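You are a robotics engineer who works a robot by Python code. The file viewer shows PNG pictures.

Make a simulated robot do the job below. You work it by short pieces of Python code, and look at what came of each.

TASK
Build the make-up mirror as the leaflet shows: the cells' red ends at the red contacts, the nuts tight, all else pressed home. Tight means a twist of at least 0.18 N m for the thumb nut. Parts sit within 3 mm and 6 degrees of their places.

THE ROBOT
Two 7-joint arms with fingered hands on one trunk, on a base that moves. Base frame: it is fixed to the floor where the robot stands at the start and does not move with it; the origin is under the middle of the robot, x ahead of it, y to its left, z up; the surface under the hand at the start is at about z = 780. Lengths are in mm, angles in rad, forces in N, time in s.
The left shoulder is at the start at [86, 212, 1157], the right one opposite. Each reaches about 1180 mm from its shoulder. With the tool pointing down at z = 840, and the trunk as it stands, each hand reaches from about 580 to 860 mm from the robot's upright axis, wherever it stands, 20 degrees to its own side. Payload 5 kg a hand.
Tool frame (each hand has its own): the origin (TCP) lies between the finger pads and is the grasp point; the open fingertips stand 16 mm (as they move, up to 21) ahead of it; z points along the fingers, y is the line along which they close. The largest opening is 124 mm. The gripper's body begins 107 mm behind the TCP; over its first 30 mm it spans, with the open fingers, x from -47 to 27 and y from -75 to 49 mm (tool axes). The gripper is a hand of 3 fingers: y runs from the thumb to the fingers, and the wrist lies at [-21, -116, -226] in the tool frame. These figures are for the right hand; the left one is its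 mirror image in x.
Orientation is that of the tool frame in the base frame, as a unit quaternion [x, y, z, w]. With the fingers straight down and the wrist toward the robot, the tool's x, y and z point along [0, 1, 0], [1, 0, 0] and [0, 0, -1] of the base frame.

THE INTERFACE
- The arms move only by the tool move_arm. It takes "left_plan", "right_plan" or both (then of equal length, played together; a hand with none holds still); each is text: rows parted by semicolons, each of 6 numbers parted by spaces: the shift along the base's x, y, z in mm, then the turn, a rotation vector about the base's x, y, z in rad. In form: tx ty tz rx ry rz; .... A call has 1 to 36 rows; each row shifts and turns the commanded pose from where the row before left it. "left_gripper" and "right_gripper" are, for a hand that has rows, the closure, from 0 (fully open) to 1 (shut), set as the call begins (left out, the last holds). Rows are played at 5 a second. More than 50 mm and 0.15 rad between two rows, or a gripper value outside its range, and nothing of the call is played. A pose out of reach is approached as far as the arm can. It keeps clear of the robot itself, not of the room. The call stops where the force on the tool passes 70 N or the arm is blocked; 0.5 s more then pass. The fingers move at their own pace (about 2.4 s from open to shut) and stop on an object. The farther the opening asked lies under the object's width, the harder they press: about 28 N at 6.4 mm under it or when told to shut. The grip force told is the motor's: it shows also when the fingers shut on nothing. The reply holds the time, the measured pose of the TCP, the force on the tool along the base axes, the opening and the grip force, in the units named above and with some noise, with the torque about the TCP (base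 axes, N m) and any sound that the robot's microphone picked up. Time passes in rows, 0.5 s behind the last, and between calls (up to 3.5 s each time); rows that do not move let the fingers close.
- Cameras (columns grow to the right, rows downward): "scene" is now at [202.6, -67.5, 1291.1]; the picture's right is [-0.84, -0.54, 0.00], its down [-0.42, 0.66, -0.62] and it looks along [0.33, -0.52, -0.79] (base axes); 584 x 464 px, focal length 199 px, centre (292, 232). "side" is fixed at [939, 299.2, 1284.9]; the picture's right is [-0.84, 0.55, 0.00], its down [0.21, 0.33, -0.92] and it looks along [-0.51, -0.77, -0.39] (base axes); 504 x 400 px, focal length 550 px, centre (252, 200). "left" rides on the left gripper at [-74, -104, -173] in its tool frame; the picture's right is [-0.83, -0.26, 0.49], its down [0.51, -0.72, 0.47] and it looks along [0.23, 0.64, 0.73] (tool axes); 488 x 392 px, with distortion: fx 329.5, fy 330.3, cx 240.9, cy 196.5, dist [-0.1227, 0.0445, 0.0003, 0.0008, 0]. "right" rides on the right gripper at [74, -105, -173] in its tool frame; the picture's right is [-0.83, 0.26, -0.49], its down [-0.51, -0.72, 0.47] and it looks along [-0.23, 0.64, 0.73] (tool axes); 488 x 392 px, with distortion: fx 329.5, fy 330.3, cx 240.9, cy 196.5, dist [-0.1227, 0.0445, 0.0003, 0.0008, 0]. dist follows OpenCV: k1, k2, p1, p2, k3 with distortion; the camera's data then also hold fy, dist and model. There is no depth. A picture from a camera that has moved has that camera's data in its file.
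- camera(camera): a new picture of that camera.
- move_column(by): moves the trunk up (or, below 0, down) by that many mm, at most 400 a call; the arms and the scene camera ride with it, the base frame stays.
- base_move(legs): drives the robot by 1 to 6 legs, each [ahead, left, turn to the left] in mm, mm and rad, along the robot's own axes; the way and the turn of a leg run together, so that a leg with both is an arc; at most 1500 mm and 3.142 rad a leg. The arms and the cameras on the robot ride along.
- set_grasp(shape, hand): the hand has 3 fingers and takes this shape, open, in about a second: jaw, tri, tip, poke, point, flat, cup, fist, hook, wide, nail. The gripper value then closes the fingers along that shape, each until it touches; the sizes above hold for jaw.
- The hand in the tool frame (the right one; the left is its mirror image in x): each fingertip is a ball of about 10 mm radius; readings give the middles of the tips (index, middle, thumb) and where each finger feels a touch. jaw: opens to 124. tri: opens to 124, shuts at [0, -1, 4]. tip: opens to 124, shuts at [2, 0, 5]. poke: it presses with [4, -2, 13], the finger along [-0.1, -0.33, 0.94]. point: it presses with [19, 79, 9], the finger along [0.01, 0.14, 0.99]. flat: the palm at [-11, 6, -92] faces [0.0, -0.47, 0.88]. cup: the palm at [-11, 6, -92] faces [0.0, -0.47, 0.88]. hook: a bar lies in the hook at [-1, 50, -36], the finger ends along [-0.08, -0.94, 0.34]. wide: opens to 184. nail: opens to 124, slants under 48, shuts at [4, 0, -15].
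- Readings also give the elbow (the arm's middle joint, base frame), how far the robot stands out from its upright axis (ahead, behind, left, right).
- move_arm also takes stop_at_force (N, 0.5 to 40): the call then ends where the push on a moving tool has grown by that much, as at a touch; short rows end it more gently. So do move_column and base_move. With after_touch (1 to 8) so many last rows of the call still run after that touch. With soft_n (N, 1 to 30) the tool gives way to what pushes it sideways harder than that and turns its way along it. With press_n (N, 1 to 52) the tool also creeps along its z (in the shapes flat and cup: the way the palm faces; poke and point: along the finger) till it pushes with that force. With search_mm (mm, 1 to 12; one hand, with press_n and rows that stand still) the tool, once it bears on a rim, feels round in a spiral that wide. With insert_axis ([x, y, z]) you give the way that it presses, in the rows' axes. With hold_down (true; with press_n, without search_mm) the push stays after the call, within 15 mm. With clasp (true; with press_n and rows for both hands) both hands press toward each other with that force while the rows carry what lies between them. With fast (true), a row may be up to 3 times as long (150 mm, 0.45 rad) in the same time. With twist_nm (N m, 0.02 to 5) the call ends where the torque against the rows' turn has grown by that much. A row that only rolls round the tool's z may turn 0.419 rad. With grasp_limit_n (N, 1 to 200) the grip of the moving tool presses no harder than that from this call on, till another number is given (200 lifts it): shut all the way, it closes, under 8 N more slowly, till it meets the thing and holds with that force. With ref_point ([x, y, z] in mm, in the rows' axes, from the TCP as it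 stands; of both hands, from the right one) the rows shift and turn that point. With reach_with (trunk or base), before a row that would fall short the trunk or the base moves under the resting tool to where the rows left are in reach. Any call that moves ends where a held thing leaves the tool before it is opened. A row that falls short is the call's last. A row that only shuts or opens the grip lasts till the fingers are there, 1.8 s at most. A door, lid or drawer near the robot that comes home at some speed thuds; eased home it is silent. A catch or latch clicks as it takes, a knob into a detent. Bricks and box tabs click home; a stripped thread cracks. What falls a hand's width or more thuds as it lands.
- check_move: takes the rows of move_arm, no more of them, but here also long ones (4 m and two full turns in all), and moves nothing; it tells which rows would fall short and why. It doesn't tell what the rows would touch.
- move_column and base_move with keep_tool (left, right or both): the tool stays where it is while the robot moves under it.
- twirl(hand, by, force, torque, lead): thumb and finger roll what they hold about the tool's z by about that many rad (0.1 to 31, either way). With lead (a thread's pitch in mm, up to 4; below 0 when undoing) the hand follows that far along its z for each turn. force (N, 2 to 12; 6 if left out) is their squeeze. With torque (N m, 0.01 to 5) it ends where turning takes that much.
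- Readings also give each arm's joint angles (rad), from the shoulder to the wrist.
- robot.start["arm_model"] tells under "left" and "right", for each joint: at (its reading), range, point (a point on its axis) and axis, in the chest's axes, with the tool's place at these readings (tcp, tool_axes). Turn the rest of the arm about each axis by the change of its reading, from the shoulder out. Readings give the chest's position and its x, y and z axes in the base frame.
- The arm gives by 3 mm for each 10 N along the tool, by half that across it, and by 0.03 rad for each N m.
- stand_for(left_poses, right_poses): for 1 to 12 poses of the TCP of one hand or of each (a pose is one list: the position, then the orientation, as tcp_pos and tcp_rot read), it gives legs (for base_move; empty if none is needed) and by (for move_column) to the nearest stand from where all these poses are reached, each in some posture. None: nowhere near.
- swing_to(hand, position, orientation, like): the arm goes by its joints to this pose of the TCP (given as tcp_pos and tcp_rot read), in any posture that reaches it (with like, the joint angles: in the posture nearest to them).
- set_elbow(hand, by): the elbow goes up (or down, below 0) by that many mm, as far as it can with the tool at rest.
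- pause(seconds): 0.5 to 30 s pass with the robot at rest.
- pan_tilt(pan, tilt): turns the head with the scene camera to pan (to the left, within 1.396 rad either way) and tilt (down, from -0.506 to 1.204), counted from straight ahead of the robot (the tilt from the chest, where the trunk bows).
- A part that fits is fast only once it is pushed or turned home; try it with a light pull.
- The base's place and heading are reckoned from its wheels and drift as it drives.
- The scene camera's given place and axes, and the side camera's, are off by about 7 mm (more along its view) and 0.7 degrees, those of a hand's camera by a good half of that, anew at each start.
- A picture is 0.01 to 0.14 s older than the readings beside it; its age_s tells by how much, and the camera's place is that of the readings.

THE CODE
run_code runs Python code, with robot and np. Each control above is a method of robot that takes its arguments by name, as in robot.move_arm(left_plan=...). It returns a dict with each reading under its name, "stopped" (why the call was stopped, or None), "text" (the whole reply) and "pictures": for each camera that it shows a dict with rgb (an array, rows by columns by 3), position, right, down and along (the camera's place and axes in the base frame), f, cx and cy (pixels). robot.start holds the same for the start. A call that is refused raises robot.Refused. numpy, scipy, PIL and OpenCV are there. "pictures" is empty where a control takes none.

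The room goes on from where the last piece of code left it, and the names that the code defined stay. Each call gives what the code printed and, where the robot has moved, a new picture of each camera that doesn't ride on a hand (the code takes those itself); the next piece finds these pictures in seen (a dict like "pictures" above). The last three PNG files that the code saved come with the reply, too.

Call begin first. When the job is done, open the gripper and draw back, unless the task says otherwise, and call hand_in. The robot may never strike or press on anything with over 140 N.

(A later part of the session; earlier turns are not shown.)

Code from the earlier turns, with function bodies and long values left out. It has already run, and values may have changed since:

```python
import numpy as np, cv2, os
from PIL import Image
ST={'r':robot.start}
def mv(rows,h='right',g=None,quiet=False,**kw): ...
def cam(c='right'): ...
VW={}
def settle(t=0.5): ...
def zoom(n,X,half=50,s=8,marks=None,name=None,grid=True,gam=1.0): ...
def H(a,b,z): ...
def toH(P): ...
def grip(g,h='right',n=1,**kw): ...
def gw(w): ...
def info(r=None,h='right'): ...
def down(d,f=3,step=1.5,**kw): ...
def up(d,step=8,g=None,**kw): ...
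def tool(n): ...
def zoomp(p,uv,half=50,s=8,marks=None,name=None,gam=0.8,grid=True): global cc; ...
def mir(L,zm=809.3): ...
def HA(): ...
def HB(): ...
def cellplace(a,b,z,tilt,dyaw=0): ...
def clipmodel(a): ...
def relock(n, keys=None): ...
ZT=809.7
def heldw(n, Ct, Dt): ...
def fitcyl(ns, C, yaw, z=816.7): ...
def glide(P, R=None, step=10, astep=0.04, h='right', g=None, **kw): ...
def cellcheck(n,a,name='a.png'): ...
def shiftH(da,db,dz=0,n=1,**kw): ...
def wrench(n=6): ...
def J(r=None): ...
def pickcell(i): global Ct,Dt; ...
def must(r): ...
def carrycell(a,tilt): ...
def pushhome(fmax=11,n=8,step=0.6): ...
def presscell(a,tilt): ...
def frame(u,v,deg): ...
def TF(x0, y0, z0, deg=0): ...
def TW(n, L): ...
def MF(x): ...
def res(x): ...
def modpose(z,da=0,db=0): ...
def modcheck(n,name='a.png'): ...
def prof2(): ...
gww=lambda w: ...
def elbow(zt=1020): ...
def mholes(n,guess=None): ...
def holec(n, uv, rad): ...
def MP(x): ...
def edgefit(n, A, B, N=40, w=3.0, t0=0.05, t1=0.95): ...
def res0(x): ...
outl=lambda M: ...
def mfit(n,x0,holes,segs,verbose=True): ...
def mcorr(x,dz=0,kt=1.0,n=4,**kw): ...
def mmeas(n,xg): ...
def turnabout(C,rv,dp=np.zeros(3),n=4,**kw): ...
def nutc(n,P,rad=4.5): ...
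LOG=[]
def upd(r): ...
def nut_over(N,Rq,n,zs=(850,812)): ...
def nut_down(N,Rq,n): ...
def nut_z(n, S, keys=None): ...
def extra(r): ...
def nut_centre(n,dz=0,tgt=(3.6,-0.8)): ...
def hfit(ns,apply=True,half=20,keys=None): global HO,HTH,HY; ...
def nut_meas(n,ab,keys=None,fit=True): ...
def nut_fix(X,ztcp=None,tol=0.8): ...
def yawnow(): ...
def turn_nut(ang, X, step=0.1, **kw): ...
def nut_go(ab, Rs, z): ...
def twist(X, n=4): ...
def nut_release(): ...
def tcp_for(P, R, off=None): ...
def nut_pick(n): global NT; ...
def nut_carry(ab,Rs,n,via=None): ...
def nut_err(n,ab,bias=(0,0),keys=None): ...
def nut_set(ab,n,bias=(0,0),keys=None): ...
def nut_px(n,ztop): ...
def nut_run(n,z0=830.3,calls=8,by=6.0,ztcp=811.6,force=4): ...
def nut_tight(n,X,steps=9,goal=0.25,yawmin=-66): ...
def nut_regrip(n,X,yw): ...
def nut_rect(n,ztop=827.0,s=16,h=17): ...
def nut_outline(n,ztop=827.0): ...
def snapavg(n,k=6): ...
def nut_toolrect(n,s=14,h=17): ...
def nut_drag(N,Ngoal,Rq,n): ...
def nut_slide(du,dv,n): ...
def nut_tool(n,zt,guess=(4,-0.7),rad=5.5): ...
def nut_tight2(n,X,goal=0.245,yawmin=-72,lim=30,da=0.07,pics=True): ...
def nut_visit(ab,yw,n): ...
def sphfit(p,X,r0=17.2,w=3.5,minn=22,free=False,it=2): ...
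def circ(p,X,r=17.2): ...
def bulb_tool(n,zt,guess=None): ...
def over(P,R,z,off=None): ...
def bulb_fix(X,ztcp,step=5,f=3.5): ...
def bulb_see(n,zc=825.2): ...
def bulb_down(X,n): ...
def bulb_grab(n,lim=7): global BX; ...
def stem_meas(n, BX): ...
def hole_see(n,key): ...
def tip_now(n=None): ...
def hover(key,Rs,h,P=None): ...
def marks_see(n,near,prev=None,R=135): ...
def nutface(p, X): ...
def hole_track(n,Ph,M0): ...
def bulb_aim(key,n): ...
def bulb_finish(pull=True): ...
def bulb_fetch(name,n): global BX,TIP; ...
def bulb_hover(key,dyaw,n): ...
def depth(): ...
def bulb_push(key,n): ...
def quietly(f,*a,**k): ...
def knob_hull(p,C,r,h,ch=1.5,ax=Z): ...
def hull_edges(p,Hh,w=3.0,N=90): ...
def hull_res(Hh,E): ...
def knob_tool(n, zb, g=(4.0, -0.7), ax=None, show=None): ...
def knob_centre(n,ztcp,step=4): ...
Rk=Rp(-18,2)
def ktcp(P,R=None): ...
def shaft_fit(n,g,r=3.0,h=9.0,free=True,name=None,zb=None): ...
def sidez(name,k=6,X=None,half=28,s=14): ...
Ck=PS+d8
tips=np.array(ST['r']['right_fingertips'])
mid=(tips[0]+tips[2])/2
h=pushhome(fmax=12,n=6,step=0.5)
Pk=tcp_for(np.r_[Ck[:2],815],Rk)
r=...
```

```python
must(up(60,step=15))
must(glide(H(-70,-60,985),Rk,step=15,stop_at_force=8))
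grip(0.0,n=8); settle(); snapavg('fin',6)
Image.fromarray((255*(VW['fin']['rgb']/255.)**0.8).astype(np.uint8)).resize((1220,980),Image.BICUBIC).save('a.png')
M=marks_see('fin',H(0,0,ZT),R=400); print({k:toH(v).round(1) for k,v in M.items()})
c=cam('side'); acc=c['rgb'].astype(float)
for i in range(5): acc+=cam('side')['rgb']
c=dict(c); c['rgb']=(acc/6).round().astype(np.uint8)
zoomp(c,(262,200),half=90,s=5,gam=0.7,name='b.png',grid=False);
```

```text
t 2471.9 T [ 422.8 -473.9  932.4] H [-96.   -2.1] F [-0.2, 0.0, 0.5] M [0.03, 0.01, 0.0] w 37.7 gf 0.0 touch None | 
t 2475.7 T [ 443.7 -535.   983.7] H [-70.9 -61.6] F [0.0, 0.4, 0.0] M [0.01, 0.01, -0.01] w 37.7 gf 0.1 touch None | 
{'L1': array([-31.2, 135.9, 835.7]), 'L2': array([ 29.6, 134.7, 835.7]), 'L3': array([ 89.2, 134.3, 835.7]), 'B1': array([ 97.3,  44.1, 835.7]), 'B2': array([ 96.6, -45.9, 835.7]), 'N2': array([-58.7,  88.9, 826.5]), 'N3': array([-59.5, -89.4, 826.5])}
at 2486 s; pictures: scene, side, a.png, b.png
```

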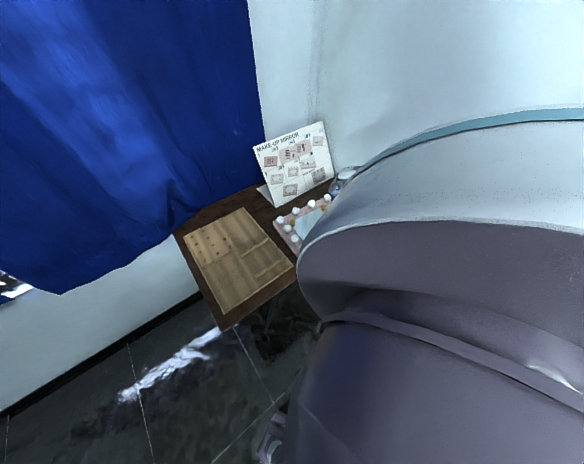

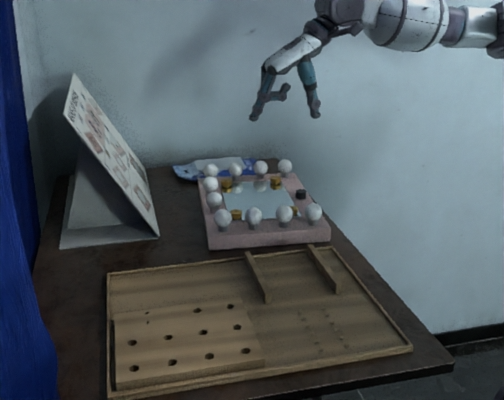

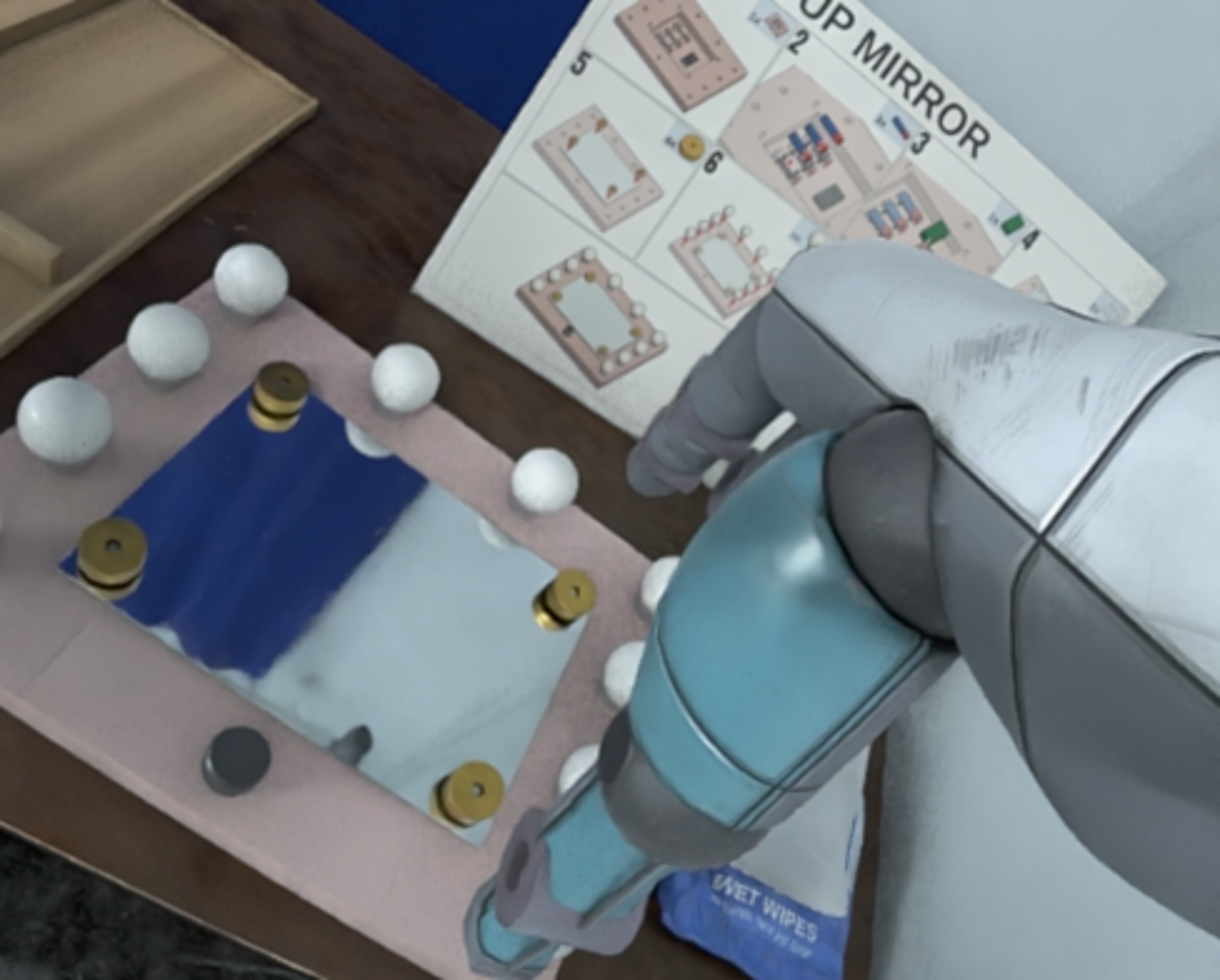

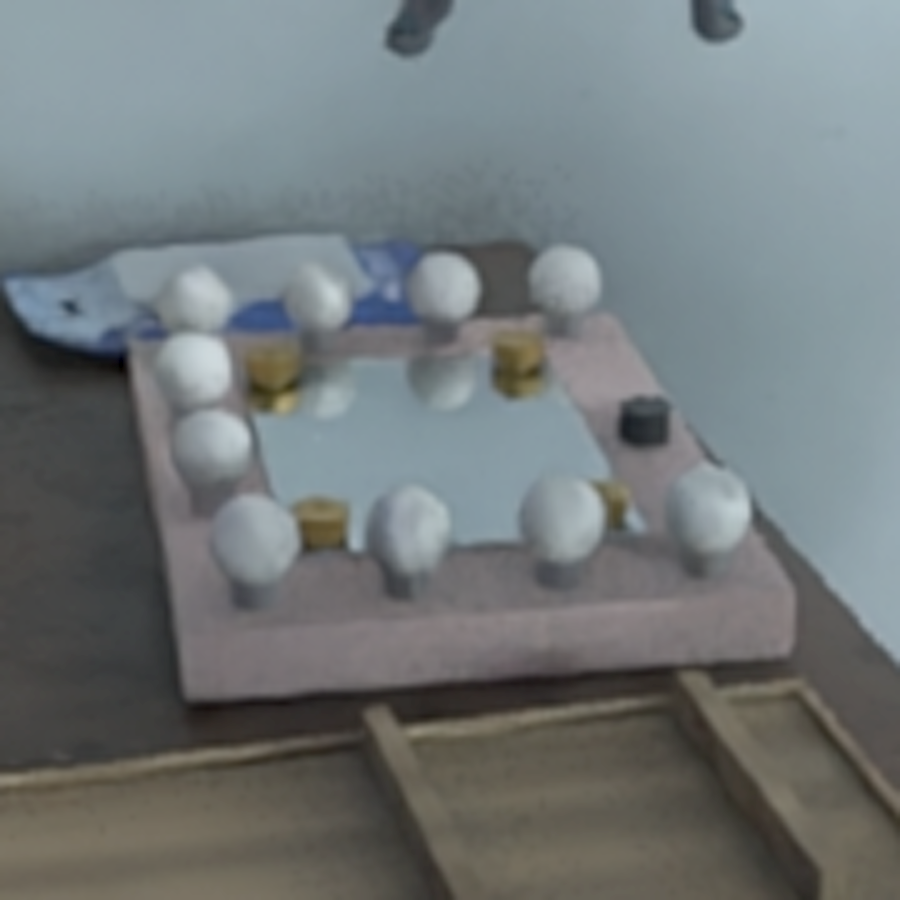

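```python
r=glide(H(-150,-20,1030),Rk,step=15,stop_at_force=8); print(r['stopped'])
r=upd(robot.pause(seconds=2)); info()
print(r['left_tcp_pos'],r['left_grip_width'],r['right_grip_width'],LOG[-2:])
```

```text
t 2493.2 T [ 367.5 -487.8 1031.3] H [-150.2  -19.8] F [0.1, -0.8, 0.0] M [0.0, 0.0, 0.04] w 114.6 gf 0.0 touch None | 
None
t 2495.4 T [ 367.4 -488.  1031.3] H [-150.2  -19.9] F [0.02, -0.11, -0.07] M [0.02, 0.0, 0.03] w 114.6 gf 0.0 touch None | 
[447.1, 332.2, 1280.1] 123.6 114.6 [(2326.0, 'heard: snap'), (2425.6, 'heard: snap')]
at 2496 s; pictures: scene, side
```

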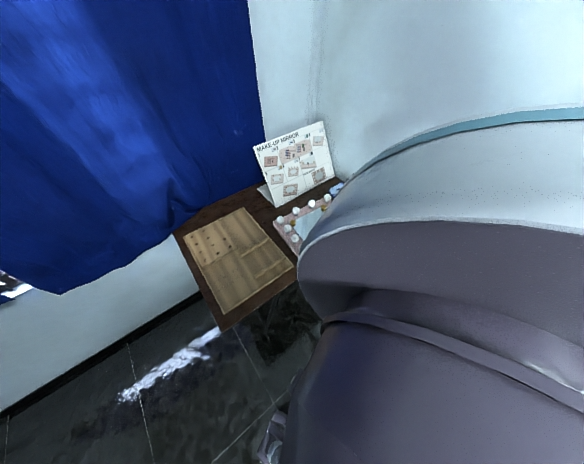

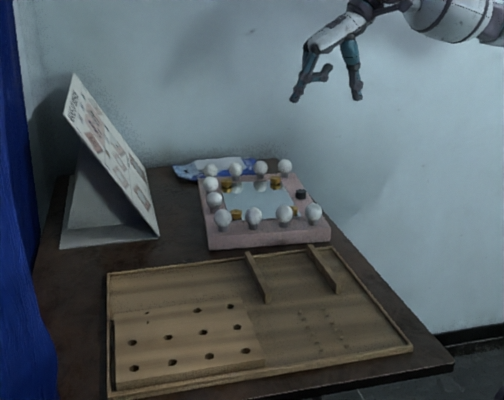

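Request:
hand_in()

```text
Handed in.
```

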